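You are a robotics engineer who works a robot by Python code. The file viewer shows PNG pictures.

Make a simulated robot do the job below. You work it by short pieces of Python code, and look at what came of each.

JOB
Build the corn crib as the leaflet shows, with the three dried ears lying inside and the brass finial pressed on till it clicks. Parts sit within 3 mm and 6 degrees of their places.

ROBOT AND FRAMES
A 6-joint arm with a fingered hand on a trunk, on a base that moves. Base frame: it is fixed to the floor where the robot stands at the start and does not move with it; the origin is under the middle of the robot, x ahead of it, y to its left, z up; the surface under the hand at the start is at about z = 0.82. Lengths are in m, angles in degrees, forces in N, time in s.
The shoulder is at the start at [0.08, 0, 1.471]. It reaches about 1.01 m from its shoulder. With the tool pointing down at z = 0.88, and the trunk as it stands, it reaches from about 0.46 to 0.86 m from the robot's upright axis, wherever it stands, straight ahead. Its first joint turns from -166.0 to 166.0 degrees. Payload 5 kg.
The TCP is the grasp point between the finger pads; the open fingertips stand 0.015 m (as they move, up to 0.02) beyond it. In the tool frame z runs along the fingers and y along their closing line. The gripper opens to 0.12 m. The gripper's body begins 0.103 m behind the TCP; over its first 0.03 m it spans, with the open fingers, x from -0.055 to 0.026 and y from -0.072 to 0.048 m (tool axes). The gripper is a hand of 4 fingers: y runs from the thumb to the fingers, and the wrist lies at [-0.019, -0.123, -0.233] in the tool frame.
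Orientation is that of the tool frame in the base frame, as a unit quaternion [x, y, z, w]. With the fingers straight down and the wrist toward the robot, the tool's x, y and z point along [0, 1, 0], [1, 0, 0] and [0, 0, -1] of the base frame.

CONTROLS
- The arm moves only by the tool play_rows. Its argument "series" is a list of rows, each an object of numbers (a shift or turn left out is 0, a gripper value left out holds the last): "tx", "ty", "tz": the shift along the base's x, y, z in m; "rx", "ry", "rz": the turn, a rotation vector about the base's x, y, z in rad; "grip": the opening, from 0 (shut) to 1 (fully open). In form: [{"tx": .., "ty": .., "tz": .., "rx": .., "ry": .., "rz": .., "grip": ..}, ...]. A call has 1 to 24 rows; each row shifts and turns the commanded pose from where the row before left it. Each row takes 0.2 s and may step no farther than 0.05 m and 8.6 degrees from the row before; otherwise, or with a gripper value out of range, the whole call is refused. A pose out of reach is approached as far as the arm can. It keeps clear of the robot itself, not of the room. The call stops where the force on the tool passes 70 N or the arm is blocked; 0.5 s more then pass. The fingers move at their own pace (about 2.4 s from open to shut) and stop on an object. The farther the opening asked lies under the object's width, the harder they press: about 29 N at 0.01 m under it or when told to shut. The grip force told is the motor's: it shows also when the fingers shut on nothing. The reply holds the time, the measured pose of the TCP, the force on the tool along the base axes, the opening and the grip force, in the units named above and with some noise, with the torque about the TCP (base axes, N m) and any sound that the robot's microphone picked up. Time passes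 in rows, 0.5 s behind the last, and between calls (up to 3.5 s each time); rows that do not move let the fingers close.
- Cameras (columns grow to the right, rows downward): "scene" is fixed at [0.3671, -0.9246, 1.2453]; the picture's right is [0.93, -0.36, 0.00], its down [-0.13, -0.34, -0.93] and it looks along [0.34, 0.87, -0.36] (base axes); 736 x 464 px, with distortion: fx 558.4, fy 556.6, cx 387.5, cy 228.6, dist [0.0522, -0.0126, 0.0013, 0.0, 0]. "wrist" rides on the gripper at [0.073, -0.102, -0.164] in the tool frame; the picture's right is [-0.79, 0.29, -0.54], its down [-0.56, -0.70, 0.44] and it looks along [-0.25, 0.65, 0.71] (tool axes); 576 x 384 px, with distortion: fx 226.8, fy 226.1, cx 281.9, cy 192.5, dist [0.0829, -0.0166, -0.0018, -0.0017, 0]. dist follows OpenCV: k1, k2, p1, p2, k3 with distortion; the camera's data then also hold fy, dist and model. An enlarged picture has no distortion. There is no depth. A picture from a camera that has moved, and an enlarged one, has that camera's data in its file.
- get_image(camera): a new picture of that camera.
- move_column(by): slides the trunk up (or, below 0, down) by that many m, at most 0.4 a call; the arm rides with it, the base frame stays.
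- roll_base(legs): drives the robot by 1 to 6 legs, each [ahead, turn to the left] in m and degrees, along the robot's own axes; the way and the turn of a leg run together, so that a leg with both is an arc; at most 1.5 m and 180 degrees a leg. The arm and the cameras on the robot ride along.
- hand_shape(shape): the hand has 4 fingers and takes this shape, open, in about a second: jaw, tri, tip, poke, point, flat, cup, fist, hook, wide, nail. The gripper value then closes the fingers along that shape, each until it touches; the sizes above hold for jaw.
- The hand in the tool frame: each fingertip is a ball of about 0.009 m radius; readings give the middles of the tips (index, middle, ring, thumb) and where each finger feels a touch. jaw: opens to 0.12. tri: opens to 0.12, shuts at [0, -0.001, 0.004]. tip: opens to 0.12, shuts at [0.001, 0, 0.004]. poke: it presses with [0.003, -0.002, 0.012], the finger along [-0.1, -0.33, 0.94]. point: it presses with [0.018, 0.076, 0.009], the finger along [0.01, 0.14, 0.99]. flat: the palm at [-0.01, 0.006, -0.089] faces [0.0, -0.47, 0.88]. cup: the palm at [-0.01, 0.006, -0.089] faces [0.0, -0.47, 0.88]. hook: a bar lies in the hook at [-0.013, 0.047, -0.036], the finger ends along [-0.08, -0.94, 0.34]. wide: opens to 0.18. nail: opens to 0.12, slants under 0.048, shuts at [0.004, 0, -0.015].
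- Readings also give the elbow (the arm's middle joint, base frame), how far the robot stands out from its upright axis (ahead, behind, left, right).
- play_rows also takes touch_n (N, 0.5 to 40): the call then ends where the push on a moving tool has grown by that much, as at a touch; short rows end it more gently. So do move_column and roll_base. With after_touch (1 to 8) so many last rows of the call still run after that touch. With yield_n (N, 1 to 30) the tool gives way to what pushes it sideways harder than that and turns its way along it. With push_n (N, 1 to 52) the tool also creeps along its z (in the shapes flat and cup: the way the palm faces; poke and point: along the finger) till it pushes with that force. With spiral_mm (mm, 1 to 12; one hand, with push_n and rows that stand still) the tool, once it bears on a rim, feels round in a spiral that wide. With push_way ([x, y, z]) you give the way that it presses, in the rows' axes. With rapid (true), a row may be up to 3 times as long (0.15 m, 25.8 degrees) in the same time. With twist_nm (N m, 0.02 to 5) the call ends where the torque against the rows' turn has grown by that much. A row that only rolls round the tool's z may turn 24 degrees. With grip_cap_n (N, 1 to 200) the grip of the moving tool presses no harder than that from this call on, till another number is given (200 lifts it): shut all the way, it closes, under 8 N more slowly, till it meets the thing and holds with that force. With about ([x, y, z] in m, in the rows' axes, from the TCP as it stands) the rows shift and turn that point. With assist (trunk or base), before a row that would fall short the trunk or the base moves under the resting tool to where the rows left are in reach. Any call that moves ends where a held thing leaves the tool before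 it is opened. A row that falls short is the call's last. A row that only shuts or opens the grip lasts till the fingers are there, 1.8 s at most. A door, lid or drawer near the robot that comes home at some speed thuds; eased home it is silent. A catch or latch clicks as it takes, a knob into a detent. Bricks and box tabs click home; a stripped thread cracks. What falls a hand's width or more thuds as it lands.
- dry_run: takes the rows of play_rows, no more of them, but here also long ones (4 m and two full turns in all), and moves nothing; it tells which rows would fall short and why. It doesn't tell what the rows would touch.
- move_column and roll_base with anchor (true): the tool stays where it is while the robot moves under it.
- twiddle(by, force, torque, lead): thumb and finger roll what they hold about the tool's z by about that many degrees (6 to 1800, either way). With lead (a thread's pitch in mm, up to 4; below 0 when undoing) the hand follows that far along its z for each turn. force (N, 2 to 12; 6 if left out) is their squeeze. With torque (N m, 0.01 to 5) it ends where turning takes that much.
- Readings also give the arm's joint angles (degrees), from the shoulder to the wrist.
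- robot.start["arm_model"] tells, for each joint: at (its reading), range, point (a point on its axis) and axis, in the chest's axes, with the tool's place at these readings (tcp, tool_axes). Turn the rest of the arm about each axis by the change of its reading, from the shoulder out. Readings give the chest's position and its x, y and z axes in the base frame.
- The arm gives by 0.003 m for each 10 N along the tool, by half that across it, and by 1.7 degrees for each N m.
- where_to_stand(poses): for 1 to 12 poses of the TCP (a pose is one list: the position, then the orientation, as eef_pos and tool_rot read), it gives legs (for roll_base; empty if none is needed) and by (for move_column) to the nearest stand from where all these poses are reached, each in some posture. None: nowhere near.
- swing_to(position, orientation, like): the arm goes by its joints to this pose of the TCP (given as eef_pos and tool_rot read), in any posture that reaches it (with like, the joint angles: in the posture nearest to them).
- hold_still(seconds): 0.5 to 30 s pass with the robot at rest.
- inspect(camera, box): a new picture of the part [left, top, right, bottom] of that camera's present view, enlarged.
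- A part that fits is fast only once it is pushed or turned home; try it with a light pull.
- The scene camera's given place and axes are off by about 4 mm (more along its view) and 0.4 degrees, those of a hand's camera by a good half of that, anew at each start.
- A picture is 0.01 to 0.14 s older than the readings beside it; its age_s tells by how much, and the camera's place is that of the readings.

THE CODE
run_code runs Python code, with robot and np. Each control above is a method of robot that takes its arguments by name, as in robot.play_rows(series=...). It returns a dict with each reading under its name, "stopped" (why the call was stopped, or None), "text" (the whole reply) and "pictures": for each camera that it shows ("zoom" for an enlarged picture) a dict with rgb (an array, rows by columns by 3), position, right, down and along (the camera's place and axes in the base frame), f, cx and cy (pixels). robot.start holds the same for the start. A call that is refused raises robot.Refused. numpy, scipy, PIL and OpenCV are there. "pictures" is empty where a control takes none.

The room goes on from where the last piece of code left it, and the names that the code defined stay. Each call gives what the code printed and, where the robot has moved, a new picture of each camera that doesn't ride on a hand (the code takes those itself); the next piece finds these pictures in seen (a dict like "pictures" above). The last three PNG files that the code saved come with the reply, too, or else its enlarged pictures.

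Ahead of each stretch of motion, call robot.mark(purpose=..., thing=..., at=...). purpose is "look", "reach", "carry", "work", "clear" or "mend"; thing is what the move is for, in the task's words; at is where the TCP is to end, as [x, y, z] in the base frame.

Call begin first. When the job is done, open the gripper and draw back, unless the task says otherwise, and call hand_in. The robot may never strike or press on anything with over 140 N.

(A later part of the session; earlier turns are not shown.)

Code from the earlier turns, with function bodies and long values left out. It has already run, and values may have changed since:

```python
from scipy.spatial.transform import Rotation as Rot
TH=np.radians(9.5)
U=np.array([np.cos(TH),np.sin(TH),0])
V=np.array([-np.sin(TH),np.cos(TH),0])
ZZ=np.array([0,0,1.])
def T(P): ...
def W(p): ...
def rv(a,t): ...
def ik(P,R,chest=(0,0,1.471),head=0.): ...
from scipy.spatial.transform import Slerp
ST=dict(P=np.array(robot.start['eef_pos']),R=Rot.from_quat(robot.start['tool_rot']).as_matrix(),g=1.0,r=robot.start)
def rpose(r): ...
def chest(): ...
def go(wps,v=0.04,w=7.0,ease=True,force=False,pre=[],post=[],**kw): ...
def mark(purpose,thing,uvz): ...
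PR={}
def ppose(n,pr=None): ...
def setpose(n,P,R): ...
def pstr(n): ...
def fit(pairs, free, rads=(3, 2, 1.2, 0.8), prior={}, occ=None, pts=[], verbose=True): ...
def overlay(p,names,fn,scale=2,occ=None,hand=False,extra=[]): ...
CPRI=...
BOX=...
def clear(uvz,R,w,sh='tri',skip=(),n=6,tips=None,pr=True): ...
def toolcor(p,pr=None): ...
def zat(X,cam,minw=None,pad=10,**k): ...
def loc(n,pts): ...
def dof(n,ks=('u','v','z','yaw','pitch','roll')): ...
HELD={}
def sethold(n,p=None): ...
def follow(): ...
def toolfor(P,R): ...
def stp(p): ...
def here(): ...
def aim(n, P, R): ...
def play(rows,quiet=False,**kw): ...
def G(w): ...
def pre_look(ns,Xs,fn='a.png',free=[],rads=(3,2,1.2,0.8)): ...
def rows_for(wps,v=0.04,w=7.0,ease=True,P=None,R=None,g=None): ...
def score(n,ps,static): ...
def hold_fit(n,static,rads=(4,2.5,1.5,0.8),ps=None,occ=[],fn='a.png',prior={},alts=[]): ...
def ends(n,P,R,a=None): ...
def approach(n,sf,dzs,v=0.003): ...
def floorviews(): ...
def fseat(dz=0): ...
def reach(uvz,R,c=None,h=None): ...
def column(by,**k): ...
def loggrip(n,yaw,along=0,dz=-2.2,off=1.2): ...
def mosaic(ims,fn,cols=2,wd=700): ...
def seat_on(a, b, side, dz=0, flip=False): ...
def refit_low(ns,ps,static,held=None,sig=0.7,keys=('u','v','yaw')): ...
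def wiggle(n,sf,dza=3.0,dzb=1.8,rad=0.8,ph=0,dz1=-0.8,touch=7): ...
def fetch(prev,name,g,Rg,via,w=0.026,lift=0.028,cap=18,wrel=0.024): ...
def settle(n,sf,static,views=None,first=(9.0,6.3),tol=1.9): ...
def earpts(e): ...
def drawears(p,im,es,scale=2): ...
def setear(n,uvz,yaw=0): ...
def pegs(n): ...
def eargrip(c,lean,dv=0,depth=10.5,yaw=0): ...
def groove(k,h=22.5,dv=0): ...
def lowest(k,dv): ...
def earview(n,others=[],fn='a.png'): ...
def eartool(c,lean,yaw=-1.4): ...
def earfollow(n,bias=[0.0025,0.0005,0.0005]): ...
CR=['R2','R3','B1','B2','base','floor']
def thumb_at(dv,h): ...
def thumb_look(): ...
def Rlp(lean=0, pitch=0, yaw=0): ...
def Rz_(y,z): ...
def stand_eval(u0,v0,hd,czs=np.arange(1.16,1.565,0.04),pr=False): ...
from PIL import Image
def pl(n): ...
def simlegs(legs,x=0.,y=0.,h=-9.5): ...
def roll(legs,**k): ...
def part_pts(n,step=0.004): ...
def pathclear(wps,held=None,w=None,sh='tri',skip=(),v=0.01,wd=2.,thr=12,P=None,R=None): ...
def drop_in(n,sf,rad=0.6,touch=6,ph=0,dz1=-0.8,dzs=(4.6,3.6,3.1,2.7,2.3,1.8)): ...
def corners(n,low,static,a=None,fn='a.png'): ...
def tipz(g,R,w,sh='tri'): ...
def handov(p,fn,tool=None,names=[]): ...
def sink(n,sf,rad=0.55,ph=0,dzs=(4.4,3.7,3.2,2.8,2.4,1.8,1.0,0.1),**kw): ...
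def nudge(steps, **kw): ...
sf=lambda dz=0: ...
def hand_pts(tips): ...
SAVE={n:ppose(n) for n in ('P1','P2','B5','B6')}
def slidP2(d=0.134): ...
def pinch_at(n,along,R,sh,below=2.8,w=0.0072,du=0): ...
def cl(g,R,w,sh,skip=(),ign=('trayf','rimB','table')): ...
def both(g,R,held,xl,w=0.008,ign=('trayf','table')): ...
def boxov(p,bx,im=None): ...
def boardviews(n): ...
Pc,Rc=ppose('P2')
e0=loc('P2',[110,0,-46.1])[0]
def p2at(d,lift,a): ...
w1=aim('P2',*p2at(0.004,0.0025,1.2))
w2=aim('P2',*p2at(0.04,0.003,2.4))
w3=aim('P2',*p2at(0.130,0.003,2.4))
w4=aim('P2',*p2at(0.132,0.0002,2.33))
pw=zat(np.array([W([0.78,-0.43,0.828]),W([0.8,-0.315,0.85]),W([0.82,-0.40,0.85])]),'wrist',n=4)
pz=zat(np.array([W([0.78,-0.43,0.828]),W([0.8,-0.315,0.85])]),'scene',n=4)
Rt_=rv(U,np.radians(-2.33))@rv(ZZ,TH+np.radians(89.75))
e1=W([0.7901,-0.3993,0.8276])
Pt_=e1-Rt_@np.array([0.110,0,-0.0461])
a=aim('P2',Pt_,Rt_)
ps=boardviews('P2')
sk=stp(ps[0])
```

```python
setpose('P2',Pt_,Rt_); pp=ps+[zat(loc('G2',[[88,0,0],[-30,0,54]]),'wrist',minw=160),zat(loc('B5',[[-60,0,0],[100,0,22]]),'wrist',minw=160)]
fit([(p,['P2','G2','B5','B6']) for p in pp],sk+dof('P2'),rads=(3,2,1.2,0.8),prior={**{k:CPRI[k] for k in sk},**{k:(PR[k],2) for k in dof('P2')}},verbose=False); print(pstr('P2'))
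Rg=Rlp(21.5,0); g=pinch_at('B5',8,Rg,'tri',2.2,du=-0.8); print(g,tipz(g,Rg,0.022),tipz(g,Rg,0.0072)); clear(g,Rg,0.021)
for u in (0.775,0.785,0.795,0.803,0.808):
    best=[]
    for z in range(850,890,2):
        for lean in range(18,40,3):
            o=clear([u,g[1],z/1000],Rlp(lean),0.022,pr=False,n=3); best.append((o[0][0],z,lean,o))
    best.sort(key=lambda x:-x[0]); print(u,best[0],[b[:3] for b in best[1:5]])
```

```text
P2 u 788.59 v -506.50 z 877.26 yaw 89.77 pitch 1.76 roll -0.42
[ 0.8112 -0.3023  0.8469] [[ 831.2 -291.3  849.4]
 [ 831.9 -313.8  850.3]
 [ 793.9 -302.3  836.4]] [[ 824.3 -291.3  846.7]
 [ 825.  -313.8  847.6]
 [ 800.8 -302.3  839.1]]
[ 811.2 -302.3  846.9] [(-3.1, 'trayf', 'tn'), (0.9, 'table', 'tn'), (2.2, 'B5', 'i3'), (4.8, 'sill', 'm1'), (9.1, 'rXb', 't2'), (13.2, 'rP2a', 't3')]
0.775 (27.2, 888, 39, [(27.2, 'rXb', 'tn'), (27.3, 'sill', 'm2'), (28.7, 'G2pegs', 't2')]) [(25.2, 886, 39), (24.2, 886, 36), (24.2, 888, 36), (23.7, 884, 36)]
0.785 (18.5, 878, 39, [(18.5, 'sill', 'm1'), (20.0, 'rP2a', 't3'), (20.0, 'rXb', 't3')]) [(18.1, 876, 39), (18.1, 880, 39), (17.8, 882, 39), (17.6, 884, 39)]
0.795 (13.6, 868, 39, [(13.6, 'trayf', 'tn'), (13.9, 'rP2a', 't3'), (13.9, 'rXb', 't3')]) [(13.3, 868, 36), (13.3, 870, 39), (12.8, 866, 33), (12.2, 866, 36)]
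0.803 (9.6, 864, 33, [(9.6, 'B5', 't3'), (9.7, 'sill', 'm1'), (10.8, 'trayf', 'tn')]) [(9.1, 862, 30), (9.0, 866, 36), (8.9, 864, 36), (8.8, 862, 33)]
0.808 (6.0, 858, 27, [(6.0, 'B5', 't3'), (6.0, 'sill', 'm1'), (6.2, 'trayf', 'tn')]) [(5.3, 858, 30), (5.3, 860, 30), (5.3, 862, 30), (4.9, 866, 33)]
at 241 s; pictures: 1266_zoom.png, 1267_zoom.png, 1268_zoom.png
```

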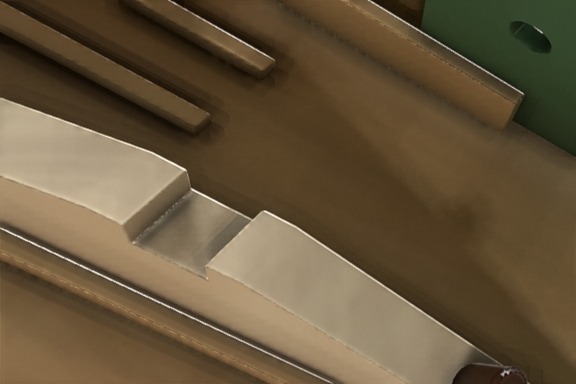

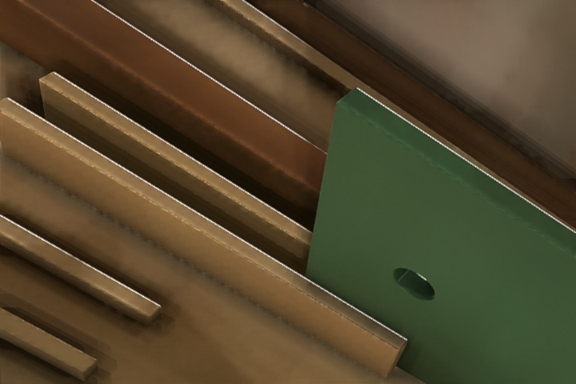

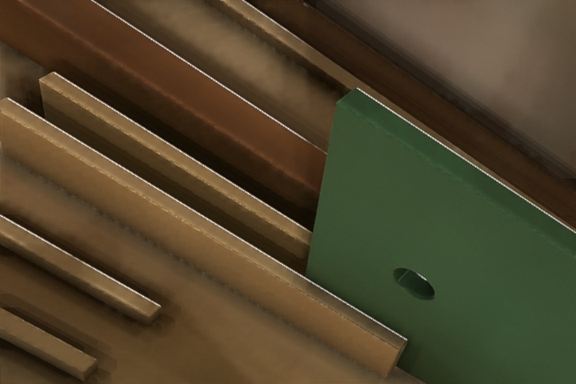

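```python
h=here(); b=np.array([0.6,-1.2,1.5])/1000; vv=g[1]
wps=[([0.765,-0.46,0.955],Rlp(8),None,0.04),([0.750,-0.335,0.945],Rlp(23),None,0.04),([0.768,vv,0.892],Rlp(28),None,0.03),([0.792,vv,0.870],Rlp(29),None,0.02),([0.802,vv,0.863],Rlp(28),None,0.012)]
pathclear([(h+[0,0,0.03],None)]+wps,None,0.022,thr=16,v=0.005)
go([(h+[0,0,0.03],None)],v=0.025)
mark('reach','brown log',g); r=go([(np.array(w[0])-b,)+w[1:] for w in wps],v=0.045,w=6)
ps=pre_look(['B5','B6','P1','G1'],[loc('B5',[[20,0,0],[70,0,22]]),loc('P1',[[-110,0,46],[-60,0,-46]]),loc('G1',[[-88,0,0],[-20,0,54]]),loc('B5',[[-20,-10,0],[40,10,22]])])
P,R=rpose(r); p=zat([P+[0,0,-0.03],W([0.832,-0.355,0.981]),W([0.85,-0.3,0.9]),P+[-0.08,0,0.05]],'scene',pad=8,n=4); handov(p,'b.png',toolcor(ps[0]),['P2','B5'])
```

```text
hand {'P2': (6.9, 't3', [788, -526, 919]), 'sill': (7.8, 'm1', [802, -302, 863]), 'B5': (9.3, 'i3', [802, -302, 863]), 'rP2a': (13.5, 't3', [802, -302, 863]), 'trayf': (11.0, 'tn', [802, -302, 863]), 'rP2b': (14.7, 't3', [802, -302, 863]), 'table': (15.0, 'tn', [802, -302, 863])}
reach 45
t 242.0 uvz [ 0.7889 -0.5263  0.9457] err [ 0.5 -0.5  1.9] [-0.07 -0.07 -0.09] F [-0.2 -0.1 -0.3] M [-0.03 -0.02 -0.02] w 0.0222 gf 0.1 
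t 244.8 uvz [ 0.8017 -0.301   0.8628] err [0.3 0.  1.3] [0.1  0.23 0.22] F [-0.2  0.3 -0.2] M [-0.01 -0.01 -0.03] w 0.0222 gf 0.1 
fit n=1048 med|res| 0.12 mm 
   stop [ 0.82 -2.03  0.15 -0.02  0.08 -0.14] true-cmd [ 1.12 -1.98  1.45] [ 0.01  0.31 -0.02]
at 245 s; pictures: scene, a.png, b.png
```

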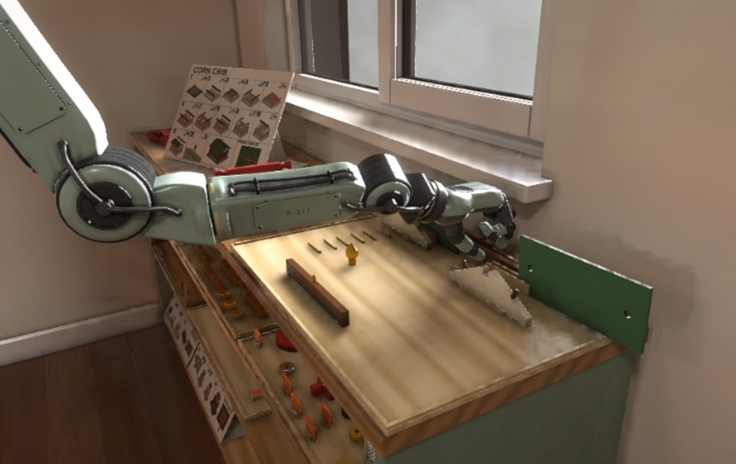

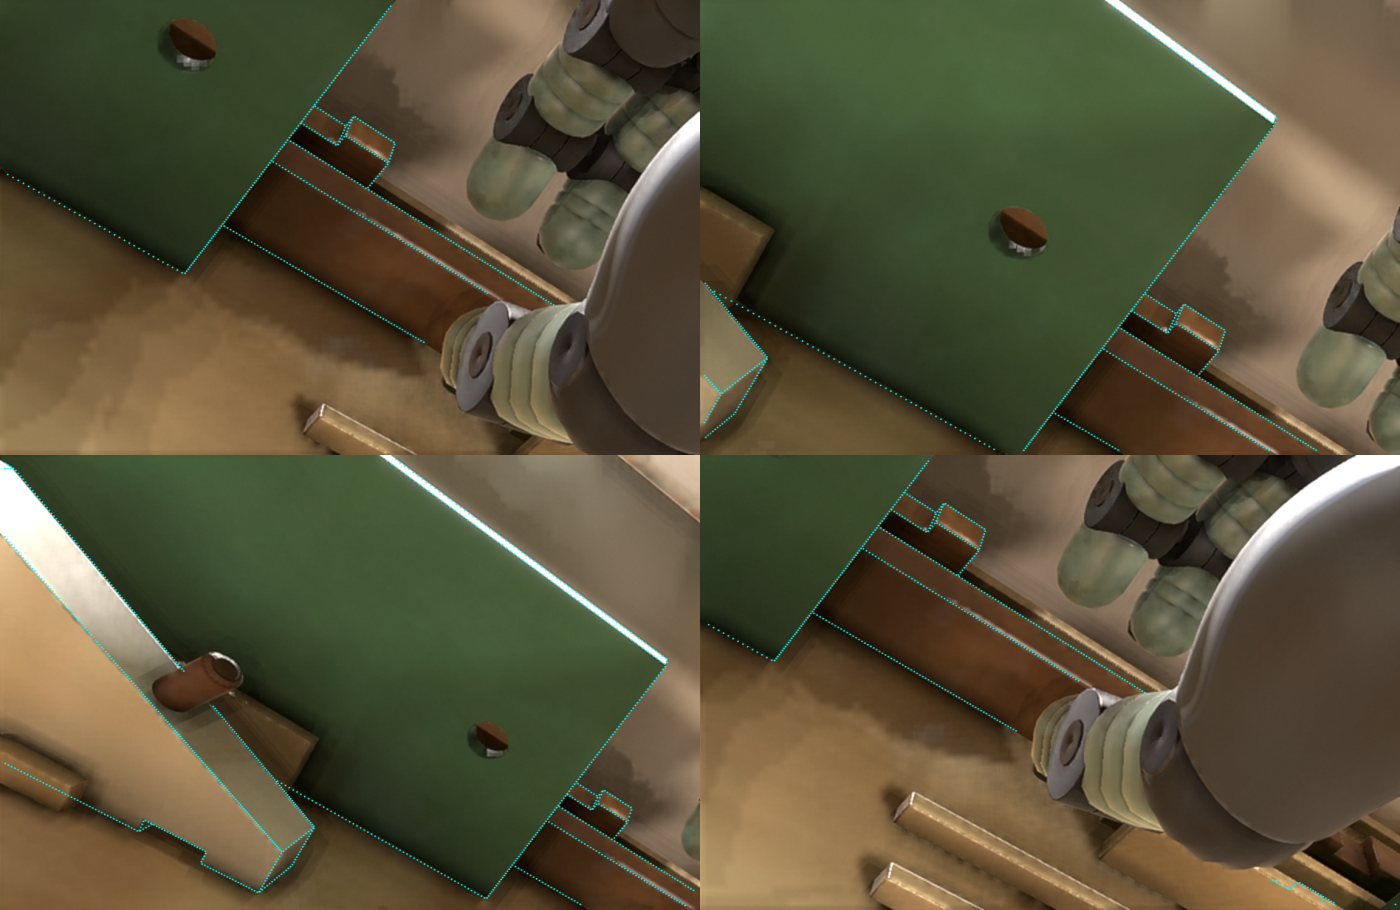

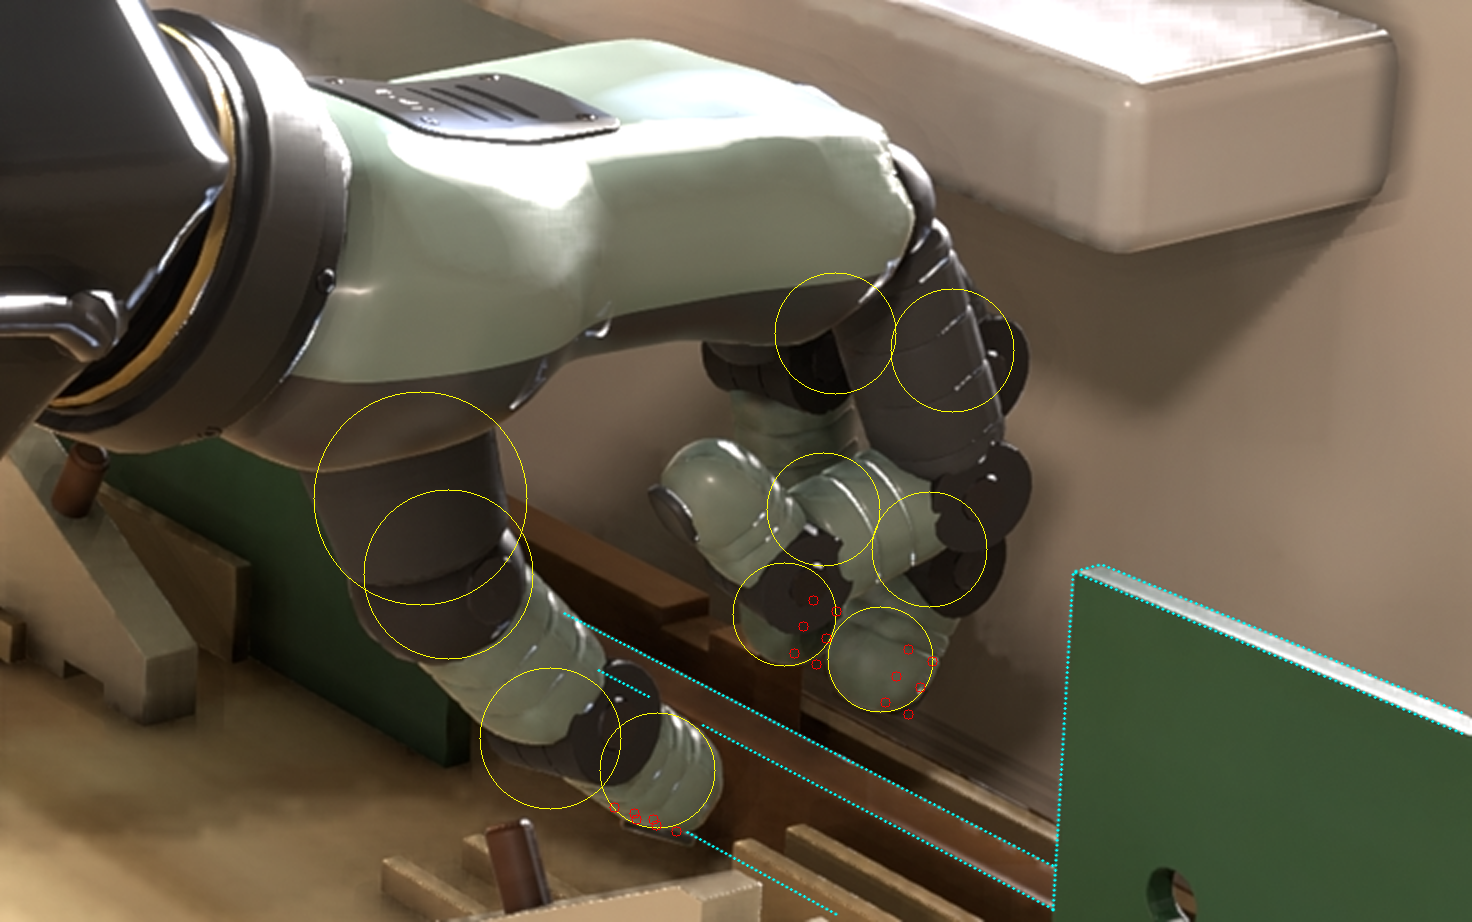

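```python
b=np.array([1.0,-1.6,1.4])/1000
wps=[(np.array([0.8075,vv,0.8575]),Rlp(25),None,0.005),(g+[-0.0003,0,0.004],Rg,0.021,0.004)]
pathclear(wps,None,0.022,thr=8,v=0.002,P=ST['P']+W(b))
r=go([(w[0]-b,)+w[1:] for w in wps],w=2,touch_n=3,ease=False)
if not r['stopped']:
    r=play([dict(tz=-0.002,grip=0.016/0.12),dict(tz=-0.002,grip=0.010/0.12),dict(grip=0.0),{},{}],grip_cap_n=18)
    print(r['fingertips'])
    P,R=rpose(r); p=zat([P+[0,0,-0.03],W([0.832,-0.355,0.981]),W([0.85,-0.3,0.9]),P+[-0.08,0,0.05]],'scene',pad=8,n=4); handov(p,'b.png',None,['P2','B5'])
```

```text
hand {'sill': (2.6, 'm1', [811, -302, 851]), 'B5': (3.1, 'i3', [810, -302, 853]), 'trayf': (0.7, 'tn', [811, -302, 851]), 'table': (4.7, 'tn', [811, -302, 851])}
reach 69
t 246.4 uvz [ 0.8109 -0.3017  0.8529] err [ 1.6 -1.   2.2] [-0.01  0.22 -0.08] F [ 0.7 -0.7 -0.8] M [ 0.07 -0.05 -0.04] w 0.0218 gf 0.1 STOP:stopped in row 4: the force on the tool changed by as much as was asked; the commanded pose now lies on the row's line, as far along as the tool got
    touch: [-, [-0.0115, 0.0532, -0.0849], -, -]
at 246 s; pictures: scene
```

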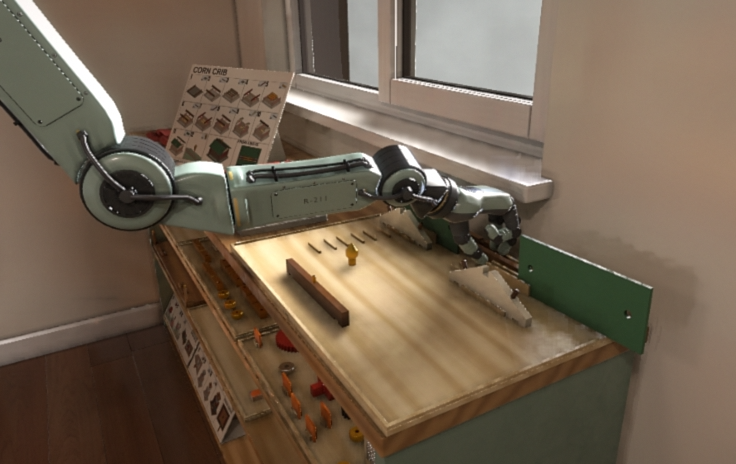

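```python
P,R=rpose(r); print(T(P+R@np.array([-0.0115,0.0532,-0.0849])), T(R[:,1]))
BOX['sill']=(829.5,900,-356,1200,949,981)
ps=pre_look(['B5','B6','P1','G1'],[loc('B5',[[20,0,0],[70,0,22]]),loc('P1',[[-110,0,46],[-60,0,-46]]),loc('G1',[[-88,0,0],[-20,0,54]])],fn=None)
Pt,Rt=toolcor(ps[0]); print(T(Pt)); clear(T(Pt),Rt,0.0218)
b=T(Pt-ST['P']); g2=np.array([0.8108,vv,0.8474]); R2=Rlp(22.3); clear(g2,R2,0.0072,skip=('B5',)); print(tipz(g2,R2,0.0072))
rows,_=rows_for([(g2-b+[0,0,0.0025],R2,0.019,0.003),(g2-b,R2,0.011,0.0015)],ease=False)
r=play(rows+[dict(grip=0.0),{},{}],grip_cap_n=18); print(r['fingertips'])
P,R=rpose(r); p=zat([P+[0,0,-0.03],W([0.832,-0.355,0.961]),W([0.85,-0.3,0.9]),P+[-0.08,0,0.05]],'scene',pad=8,n=4); handov(p,'b.png',None,['P2','B5'])
```

```text
[ 0.8286 -0.3132  0.9515] [ 0.9277 -0.0013  0.3733]
fit n=868 med|res| 0.13 mm 
   stop [ 0.29 -0.4  -1.08  0.02  0.05 -0.03] true-cmd [ 1.94 -1.39  1.08] [ 0.    0.29 -0.11]
[ 0.8112 -0.3021  0.8518]
[ 811.2 -302.1  851.8] [(-0.4, 'sill', 'm1'), (1.5, 'trayf', 'tn'), (3.6, 'B5', 'i3'), (5.5, 'table', 'tn'), (13.1, 'rXb', 't2'), (13.5, 'rP2a', 't3')]
[ 810.8 -302.3  847.4] [(-0.2, 'trayf', 'tn'), (3.8, 'table', 'tn'), (4.1, 'sill', 'm1'), (12.1, 'rXb', 't2'), (12.4, 'rP2a', 't2'), (13.2, 'rP2b', 't3')]
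[[ 823.9 -291.3  847.4]
 [ 824.6 -313.8  848.2]
 [ 800.5 -302.3  839.4]]
t 247.9 uvz [ 0.8121 -0.3018  0.8482] err [ 3.3 -0.9  1.9] [0.05 0.46 0.09] F [ 0.4 -0.1  2.8] M [-0.04  0.02  0.  ] w 0.0152 gf 18.3 
    touch: [[0.0114, 0.0081, 0.0031], [-0.0111, 0.0077, 0.0017], -, [0.0016, -0.006, 0.0036]]
[[0.0108, 0.0141, 0.0042], [-0.0121, 0.0142, 0.0037], [-0.033, -0.0053, -0.0764], [0.0004, -0.0119, 0.0026]]
at 248 s; pictures: scene, b.png
```

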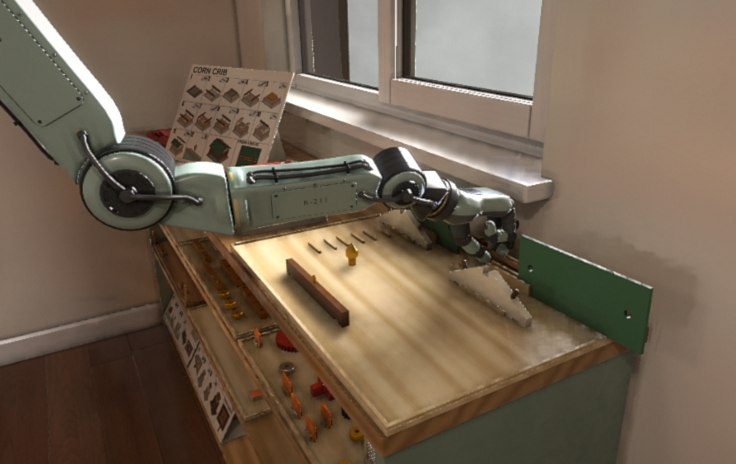

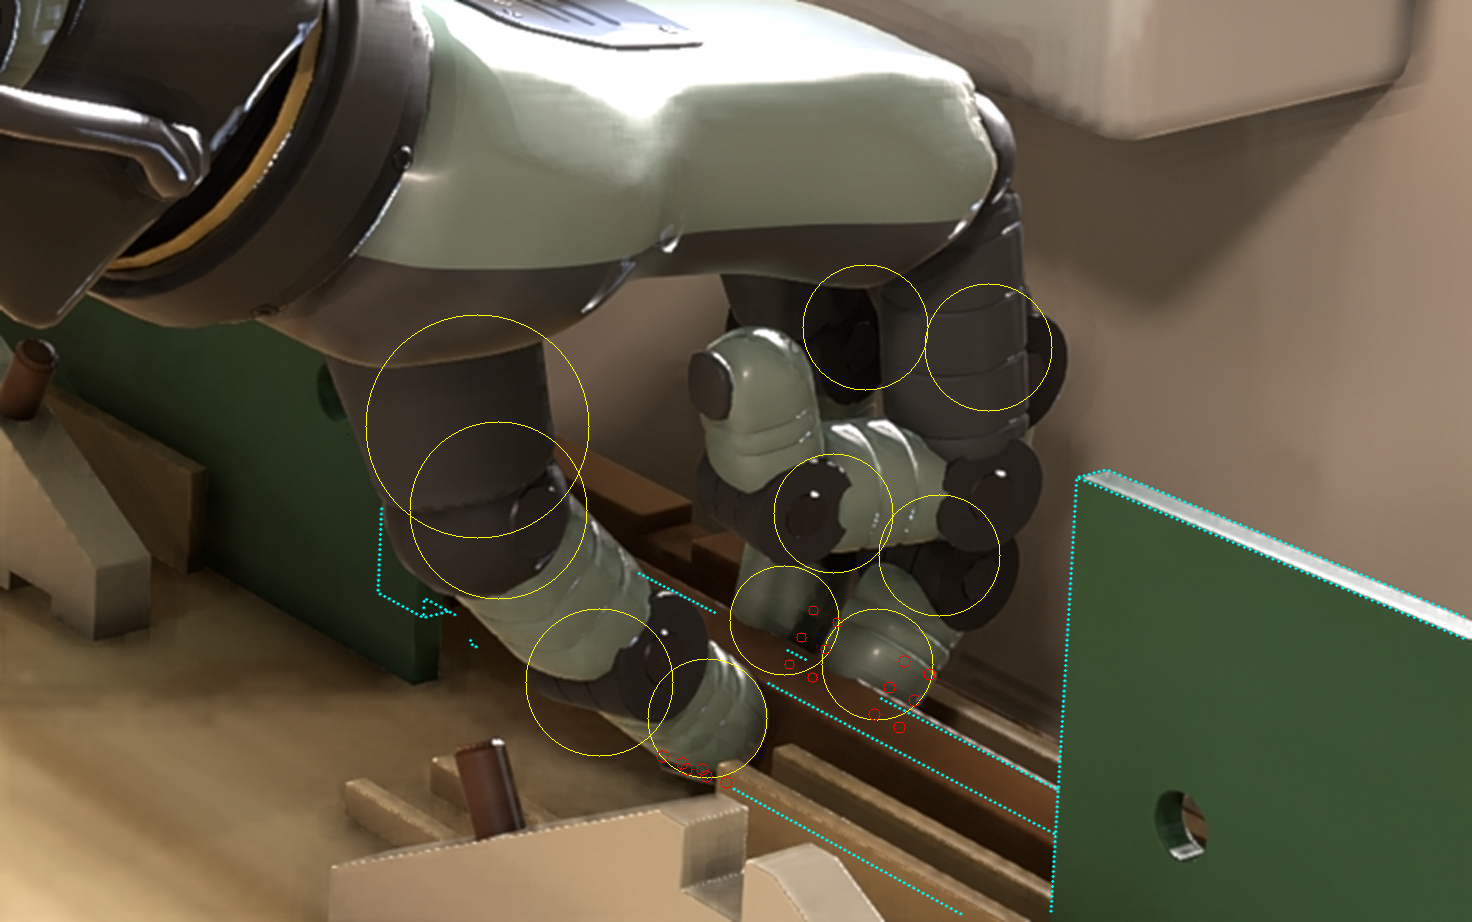

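```python
pp=[zat(loc('B5',[[10,0,0],[75,0,22]]),'wrist',minw=130,n=3),zat(loc('P1',[[-110,0,46],[-60,0,-46]]),'wrist',minw=200),zat(loc('G1',[[-88,0,0],[-20,0,54]]),'wrist',minw=180),zat(loc('B5',[[-80,0,0],[80,0,22]]),'scene',n=4)]
sk=stp(pp[0]); P5,R5=SAVE['B5']; best=None
for rl in (6,11,16):
    e0=P5-U*0.0058; Rr_=rv(V,np.radians(-rl)); setpose('B5',e0+Rr_@(P5-e0)+U*0.002,Rr_@R5)
    fit([(p,['B5','P1','G1','B6','P2','G2']) for p in pp],sk+dof('B5'),rads=(2.5,1.5,0.8),prior={**{k:CPRI[k] for k in sk},**{k:(PR[k],s) for k,s in zip(dof('B5'),(2,0.3,0.7,1.5,0.3,6))}},verbose=False); s=score('B5',pp,['P1','P2','G2']); print(s,pstr('B5'))
    if best is None or s>best[0]: best=(s,dict(PR))
PR.update(best[1]); sethold('B5',pp[0]); Pt,Rt=toolcor(pp[0]); b=T(Pt-ST['P']); print('bias',b*1000,T(Pt))
mosaic([overlay(p,['B5','P1','P2','G1'],None) for p in pp],'a.png')
xl=part_pts('B5',0.008)@HELD['R'].T+HELD['P']
for z in (851,856,863,870,878,890,905,920,930,938,946):
    out=[]
    for lean in range(24,70,3):
        bb=None
        for u in np.arange(794,818,1.5):
            gq=np.array([u/1000,vv,z/1000]); Rq=Rlp(lean,0); a,b_=both(gq,Rq,'B5',xl); lo=[x for x in clear(gq,Rq,0.008,'tri',('B5',),n=12,pr=False) if x[1]=='trayf']
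            m=min(a[0],b_[0],(lo[0][0]+5) if lo else 99)
            if bb is None or m>bb[0]: bb=(m,lean,u)
        if bb[0]>3.5: out.append('%d:%.1f@%.1f'%(bb[1],bb[0],bb[2]))
    print(z,out)
```

```text
0.88 B5 u 816.02 v -310.48 z 829.68 yaw 88.79 pitch -0.20 roll -11.18
0.88 B5 u 815.66 v -310.49 z 829.94 yaw 88.68 pitch -0.16 roll -11.29
0.86 B5 u 815.11 v -310.46 z 830.37 yaw 88.74 pitch -0.21 roll -11.49
in hand [-8.0651 -2.1987 19.1825] [-169.41   -0.31    1.16]
bias [ 2.0807 -1.5248  1.9975] [ 0.8109 -0.3024  0.8483]
851 ['24:5.7@809.0', '27:7.2@810.5', '30:7.2@812.0', '33:6.9@810.5', '36:6.6@810.5', '39:6.4@810.5', '42:6.0@812.0', '45:4.5@812.0']
856 ['24:5.5@806.0', '27:7.2@807.5', '30:8.3@810.5', '33:9.2@810.5', '36:8.8@810.5', '39:8.1@810.5', '42:8.1@809.0', '45:7.1@809.0', '48:6.4@810.5', '51:4.7@810.5']
863 ['27:5.1@804.5', '30:7.0@806.0', '33:8.5@807.5', '36:10.0@809.0', '39:9.7@809.0', '42:9.2@809.0', '45:8.9@809.0', '48:8.8@807.5', '51:8.9@807.5', '54:8.8@809.0', '57:7.6@810.5', '60:6.3@816.5']
870 ['30:4.1@803.0', '33:5.6@804.5', '36:7.1@806.0', '39:8.0@807.5', '42:8.8@809.0', '45:10.3@809.0', '48:11.1@810.5', '51:12.0@810.5', '54:13.1@812.0', '57:12.8@812.0', '60:9.5@815.0']
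878 ['39:4.2@803.0', '42:5.7@804.5', '45:6.7@806.0', '48:8.0@807.5', '51:9.4@809.0', '54:11.0@810.5', '57:12.6@812.0', '60:13.1@813.5', '63:7.7@816.5']
890 ['42:3.6@803.0', '45:5.0@804.5', '48:6.4@806.0', '51:7.6@806.0', '54:9.3@807.5', '57:10.9@809.0', '60:12.0@810.5', '63:11.6@813.5', '66:7.4@816.5']
905 ['48:4.6@803.0', '51:5.8@804.5', '54:6.4@804.5', '57:7.8@806.0', '60:8.2@806.0', '63:9.4@807.5', '66:9.6@809.0', '69:6.4@813.5']
920 ['54:4.3@803.0', '57:5.1@803.0', '60:5.9@804.5', '63:7.0@804.5', '66:7.6@806.0', '69:8.9@806.0']
930 ['36:3.6@795.5', '39:4.8@795.5', '42:5.3@795.5', '45:5.2@797.0', '48:5.6@798.5', '51:5.9@800.0', '54:6.5@800.0', '57:7.3@801.5', '60:7.4@803.0', '63:7.9@803.0', '66:7.8@803.0', '69:7.8@803.0']
938 ['36:3.6@795.5', '39:4.8@795.5', '42:6.1@795.5', '45:7.5@795.5', '48:8.4@795.5', '51:9.3@795.5', '54:10.3@797.0', '57:11.7@797.0', '60:12.3@797.0', '63:12.2@797.0', '66:12.2@797.0', '69:12.1@797.0']
946 ['33:3.8@794.0', '36:5.1@794.0', '39:6.3@794.0', '42:7.6@794.0', '45:9.0@794.0', '48:10.4@794.0', '51:11.8@794.0', '54:12.9@794.0', '57:13.8@794.0', '60:13.9@794.0', '63:14.2@794.0', '66:14.4@794.0', '69:14.7@794.0']
at 248 s; pictures: a.png
```

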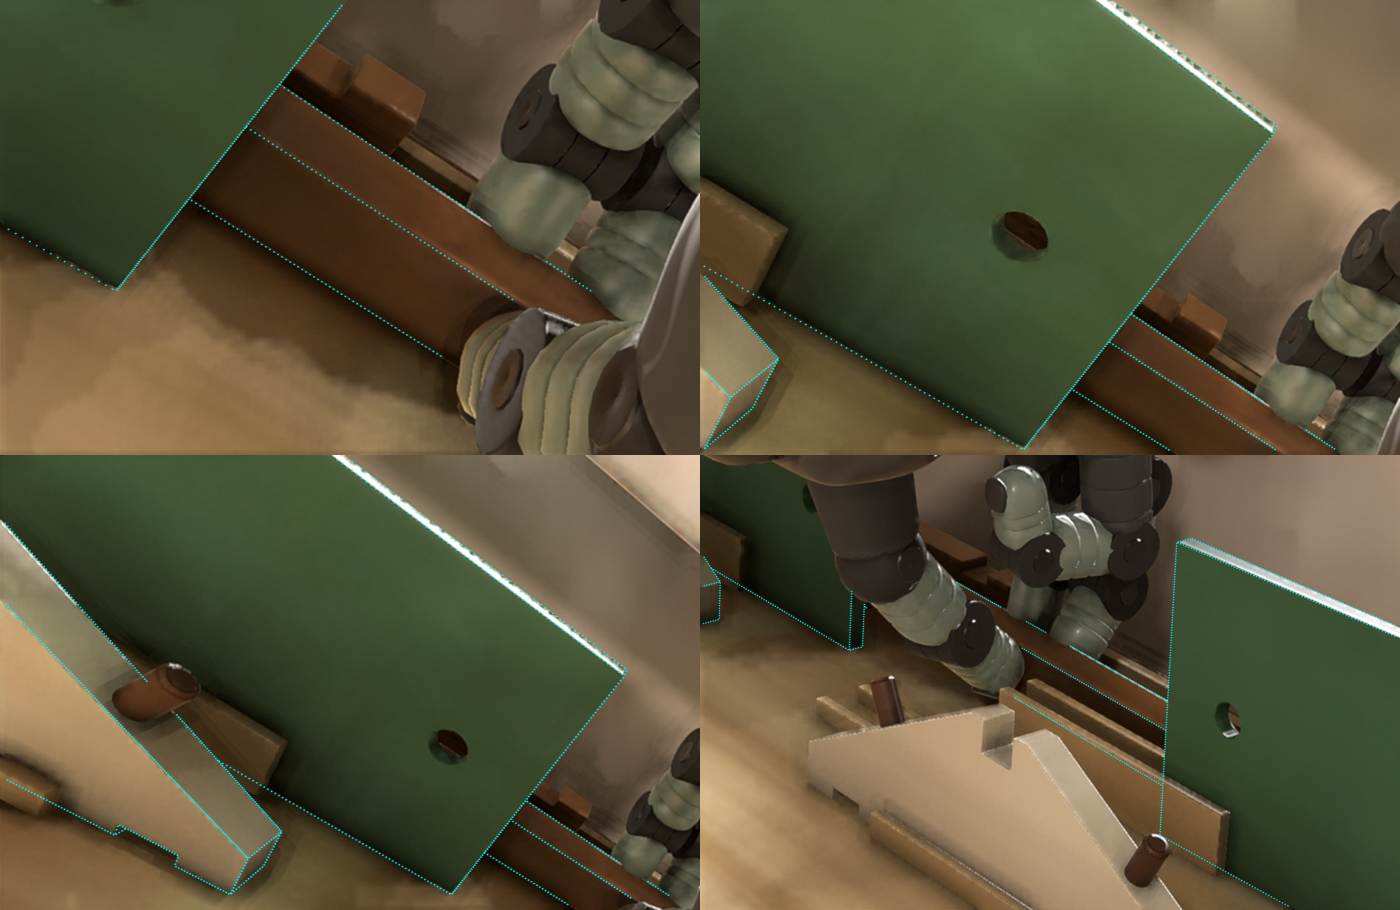

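```python
def lift_wps(prof,vv,b,yaw=0):
    return [(np.array([u/1000,vv,z/1000])-b,Rlp(l,0,yaw)) for z,l,u in prof]
prof=[(852,26.5,810.3),(857,32,810),(863,38,809),(870,44,809),(878,50,808.5),(890,55,808),(905,59,806.5),(920,61,805),(930,60,802.5),(938,57,797),(948,52,787),(960,44,765)]
b=np.array([1.8,-1.4,1.6])/1000
rows,poses=rows_for(lift_wps(prof,vv,b),0.006,3.0)
print([np.round(ik(P,R,*chest())[0][[4,5,6]]).astype(int).tolist() for P,R,_ in poses]); print(len(rows))
pathclear(lift_wps(prof,vv,0*b),'B5',0.008,v=0.003,P=ST['P']+W(b))
sf=lambda dz=0: seat_on('R4','R1',1,dz)
mark('carry','brown log',toolfor(*sf(0))[0])
r=go(lift_wps(prof[:5],vv,b),v=0.006,w=3.0,touch_n=7); follow()
pp=[zat(loc('B5',[[10,0,0],[75,0,22]]),'wrist',minw=130,n=3),zat(loc('P1',[[-110,0,46],[-60,0,-46]]),'wrist',minw=200),zat(loc('G1',[[-88,0,0],[-20,0,54]]),'wrist',minw=180),zat(loc('B5',[[-80,0,0],[80,0,22]]),'scene',n=4)]
ps=hold_fit('B5',['P1','G1','P2','G2'],ps=[p for p in pp if p],rads=(3,2,1.2,0.8),prior={'B5.v':(PR['B5.v'],1)})
```

```text
[[21, -33, -24], [24, -30, -27], [28, -26, -31], [33, -23, -36], [40, -20, -43], [50, -17, -52], [63, -15, -65], [80, -14, -82], [98, -14, -100], [114, -16, -116], [124, -17, -126], [132, -19, -133], [136, -21, -137], [139, -22, -140], [141, -23, -141], [141, -23, -141], [141, -23, -142], [138, -22, -138], [133, -20, -133], [123, -17, -123], [109, -16, -108], [91, -15, -91], [75, -15, -74], [62, -17, -62], [52, -19, -52], [44, -22, -44], [39, -24, -39], [38, -25, -37]]
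28
hand {'trayf': (1.8, 'tn', [810, -302, 850]), 'sill': (5.5, 'm1', [810, -302, 850]), 'table': (5.8, 'tn', [810, -302, 850])}
part {'table': (6.2, [810, -302, 850]), 'trayf': (2.2, [810, -302, 850]), 'rP2b': (6.9, [810, -302, 850]), 'P2': (6.2, [804, -302, 925]), 'B6': (9.9, [809, -302, 863]), 'P1': (7.8, [804, -302, 923])}
reach 23
t 250.7 uvz [ 0.8086 -0.299   0.8771] err [1.9 1.9 0.7] [-0.09  0.62 -0.17] F [ 0.2 -0.4 -0.1] M [-0.01  0.01  0.  ] w 0.0143 gf 18.7 
    touch: [[0.0105, 0.0083, 0.0025], [-0.011, 0.0068, 0.0019], -, [0.0012, -0.0051, 0.0026]]
score (np.float64(0.85), np.float64(0.7)) B5 u 822.47 v -307.09 z 862.86 yaw 88.61 pitch -1.50 roll -39.97 | stop [-0.8 -3.   0.4 -0.   0.   0. ] true-cmd [ 1.2 -1.1  1.1]
in hand [-5.0655 -1.6408 20.6164] [-170.6     0.02    2.05]
at 251 s; pictures: scene, a.png
```

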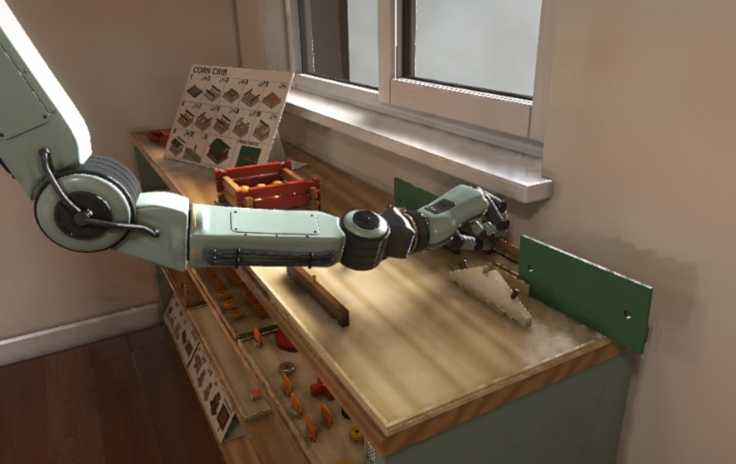

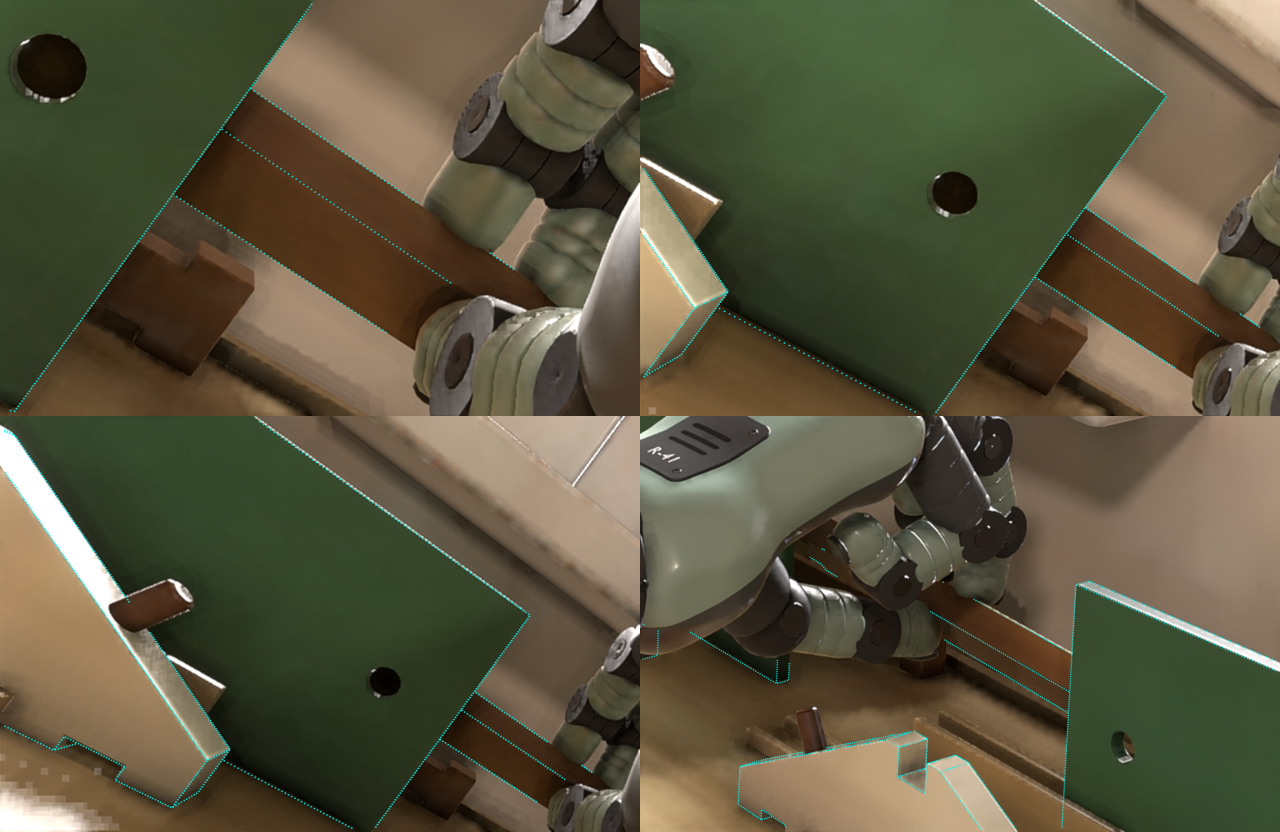

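```python
HELD['P'][0]=-0.008
b=np.array([1.3,-1.2,1.2])/1000
pathclear(lift_wps(prof[5:],vv,0*b,0.8),'B5',0.008,v=0.003,P=ST['P']+W(b))
r=go(lift_wps(prof[5:],vv,b,0.8),v=0.008,w=3.0,touch_n=7); follow()
ps=hold_fit('B5',[],occ=['P1','P2'])
```

```text
hand {'sill': (5.4, 'm2', [805, -302, 916])}
part {'P2': (8.1, [803, -302, 928]), 'P1': (8.6, [804, -302, 922])}
reach 25
t 255.3 uvz [ 0.7655 -0.3011  0.9598] err [1.8 0.  1. ] [0.   0.49 0.19] F [-0.   0.3 -0.9] M [-0.02  0.01 -0.03] w 0.0125 gf 18.2 
    touch: [[0.0112, 0.0088, 0.0025], [-0.0104, 0.0077, 0.0029], -, [0.0007, -0.0053, 0.0024]]
score (np.float64(0.91), np.float64(0.86)) B5 u 780.37 v -308.78 z 942.75 yaw 88.94 pitch -0.82 roll -37.60 | stop [ 0.1 -0.1 -0.9 -0.  -0.   0. ] true-cmd [ 1.9 -0.1  0.1]
in hand [-7.8465 -0.551  21.8091] [-174.04   -0.8     2.09]
at 255 s; pictures: scene, a.png
```

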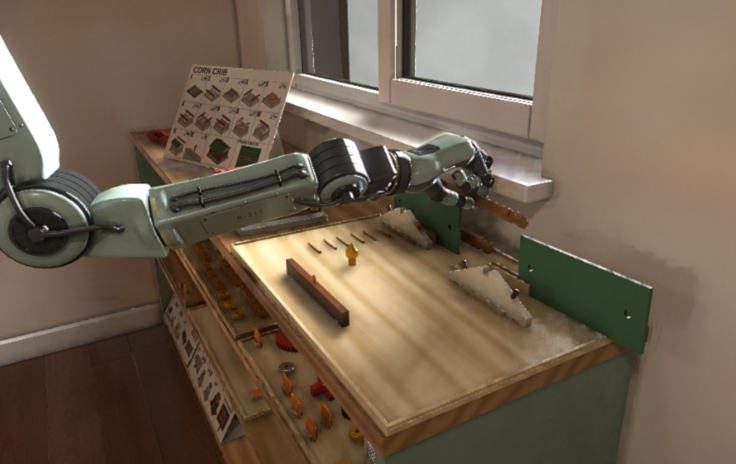

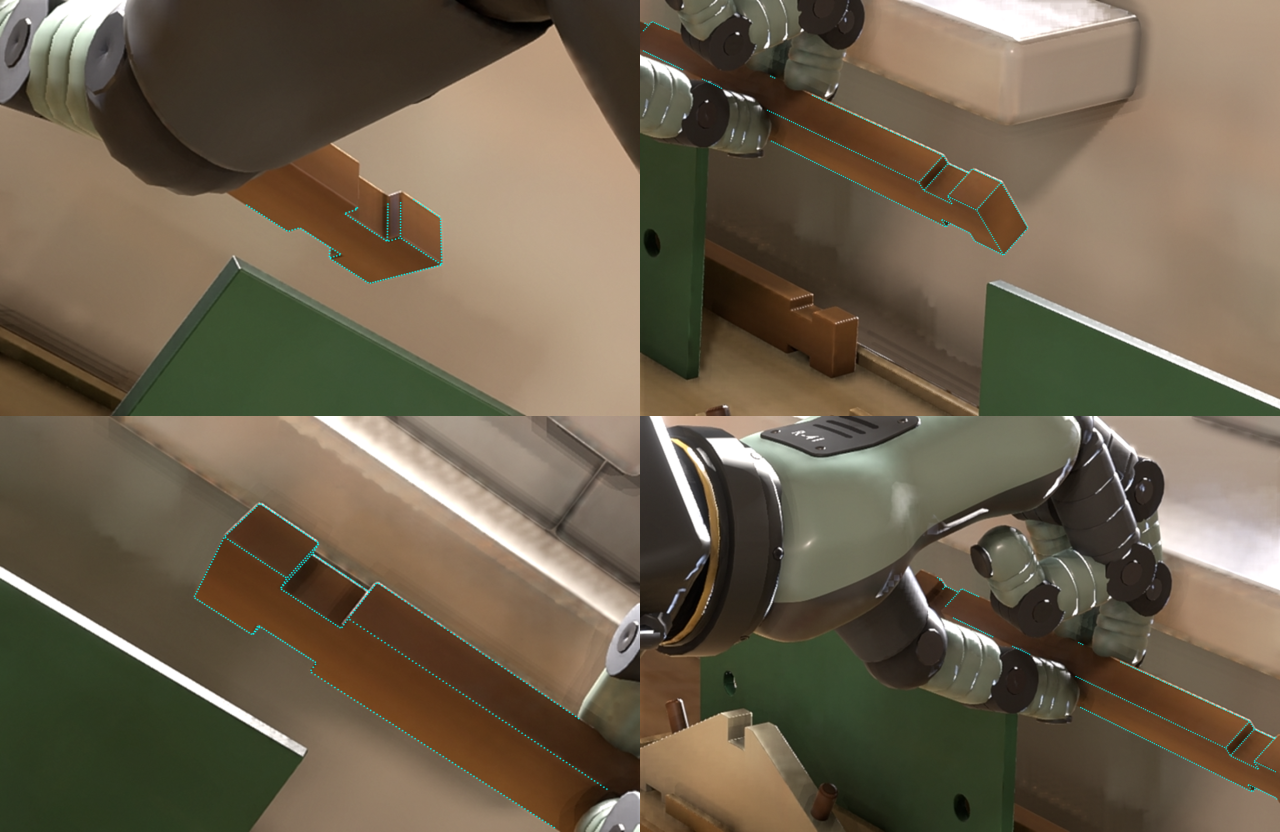

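```python
bias=np.array([3.3,0.5,1.8])/1000
tp,tR=toolfor(*sf(13)); tp=tp-bias; h=here(); Rm=Slerp([0,1],Rot.from_matrix([ST['R'],tR]))
wps=[([0.735,-0.27,0.968],Rm(0.25).as_matrix(),None,0.03),([0.665,-0.02,0.975],Rm(0.92).as_matrix()),(tp+[0,-0.03,0.028],tR,None,0.04),(tp,tR,None,0.02)]
pathclear(wps,'B5',0.008,thr=20)
r=go(wps,v=0.042,w=5); follow()
ps=hold_fit('B5',CR); refit_low(['R1','R4'],ps,['B3','B4','R2','R3','B1','B2','base'],'B5'); e=ends('B5',*sf())
```

```text
hand {}
part {'R1': (3.6, [641, 171, 937]), 'R4': (3.7, [641, 171, 937]), 'B3': (18.1, [641, 171, 937])}
reach 32
t 258.9 uvz [0.6417 0.1732 0.9374] err [0.9 2.  0.1] [-0.04  0.32  0.19] F [ 0.1 -0.8  0. ] M [ 0.03 -0.02 -0.02] w 0.0124 gf 18.1 
    touch: [[0.0117, 0.0082, 0.0036], [-0.0107, 0.007, 0.0021], -, [0.0008, -0.0044, 0.0034]]
score (np.float64(0.96), np.float64(0.82)) B5 u 644.94 v 163.48 z 916.36 yaw 88.84 pitch -0.32 roll 1.33 | stop [ 1.8 -2.6  0.7  0.2  0.   0.1] true-cmd [ 2.8 -0.6  0.8]
in hand [-7.4066 -0.7449 21.6365] [-173.17   -0.71    2.  ]
   R1 u 580.34 v 251.09 z 890.15 yaw 178.61 pitch 0.12 roll -0.53
   R4 u 575.57 v 81.44 z 890.12 yaw 179.06 pitch 0.10 roll 0.00
ends off [-0.11 -0.95 11.51] [-1.44 -0.92 12.35] roll 1.3
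at 259 s; pictures: scene, a.png
```

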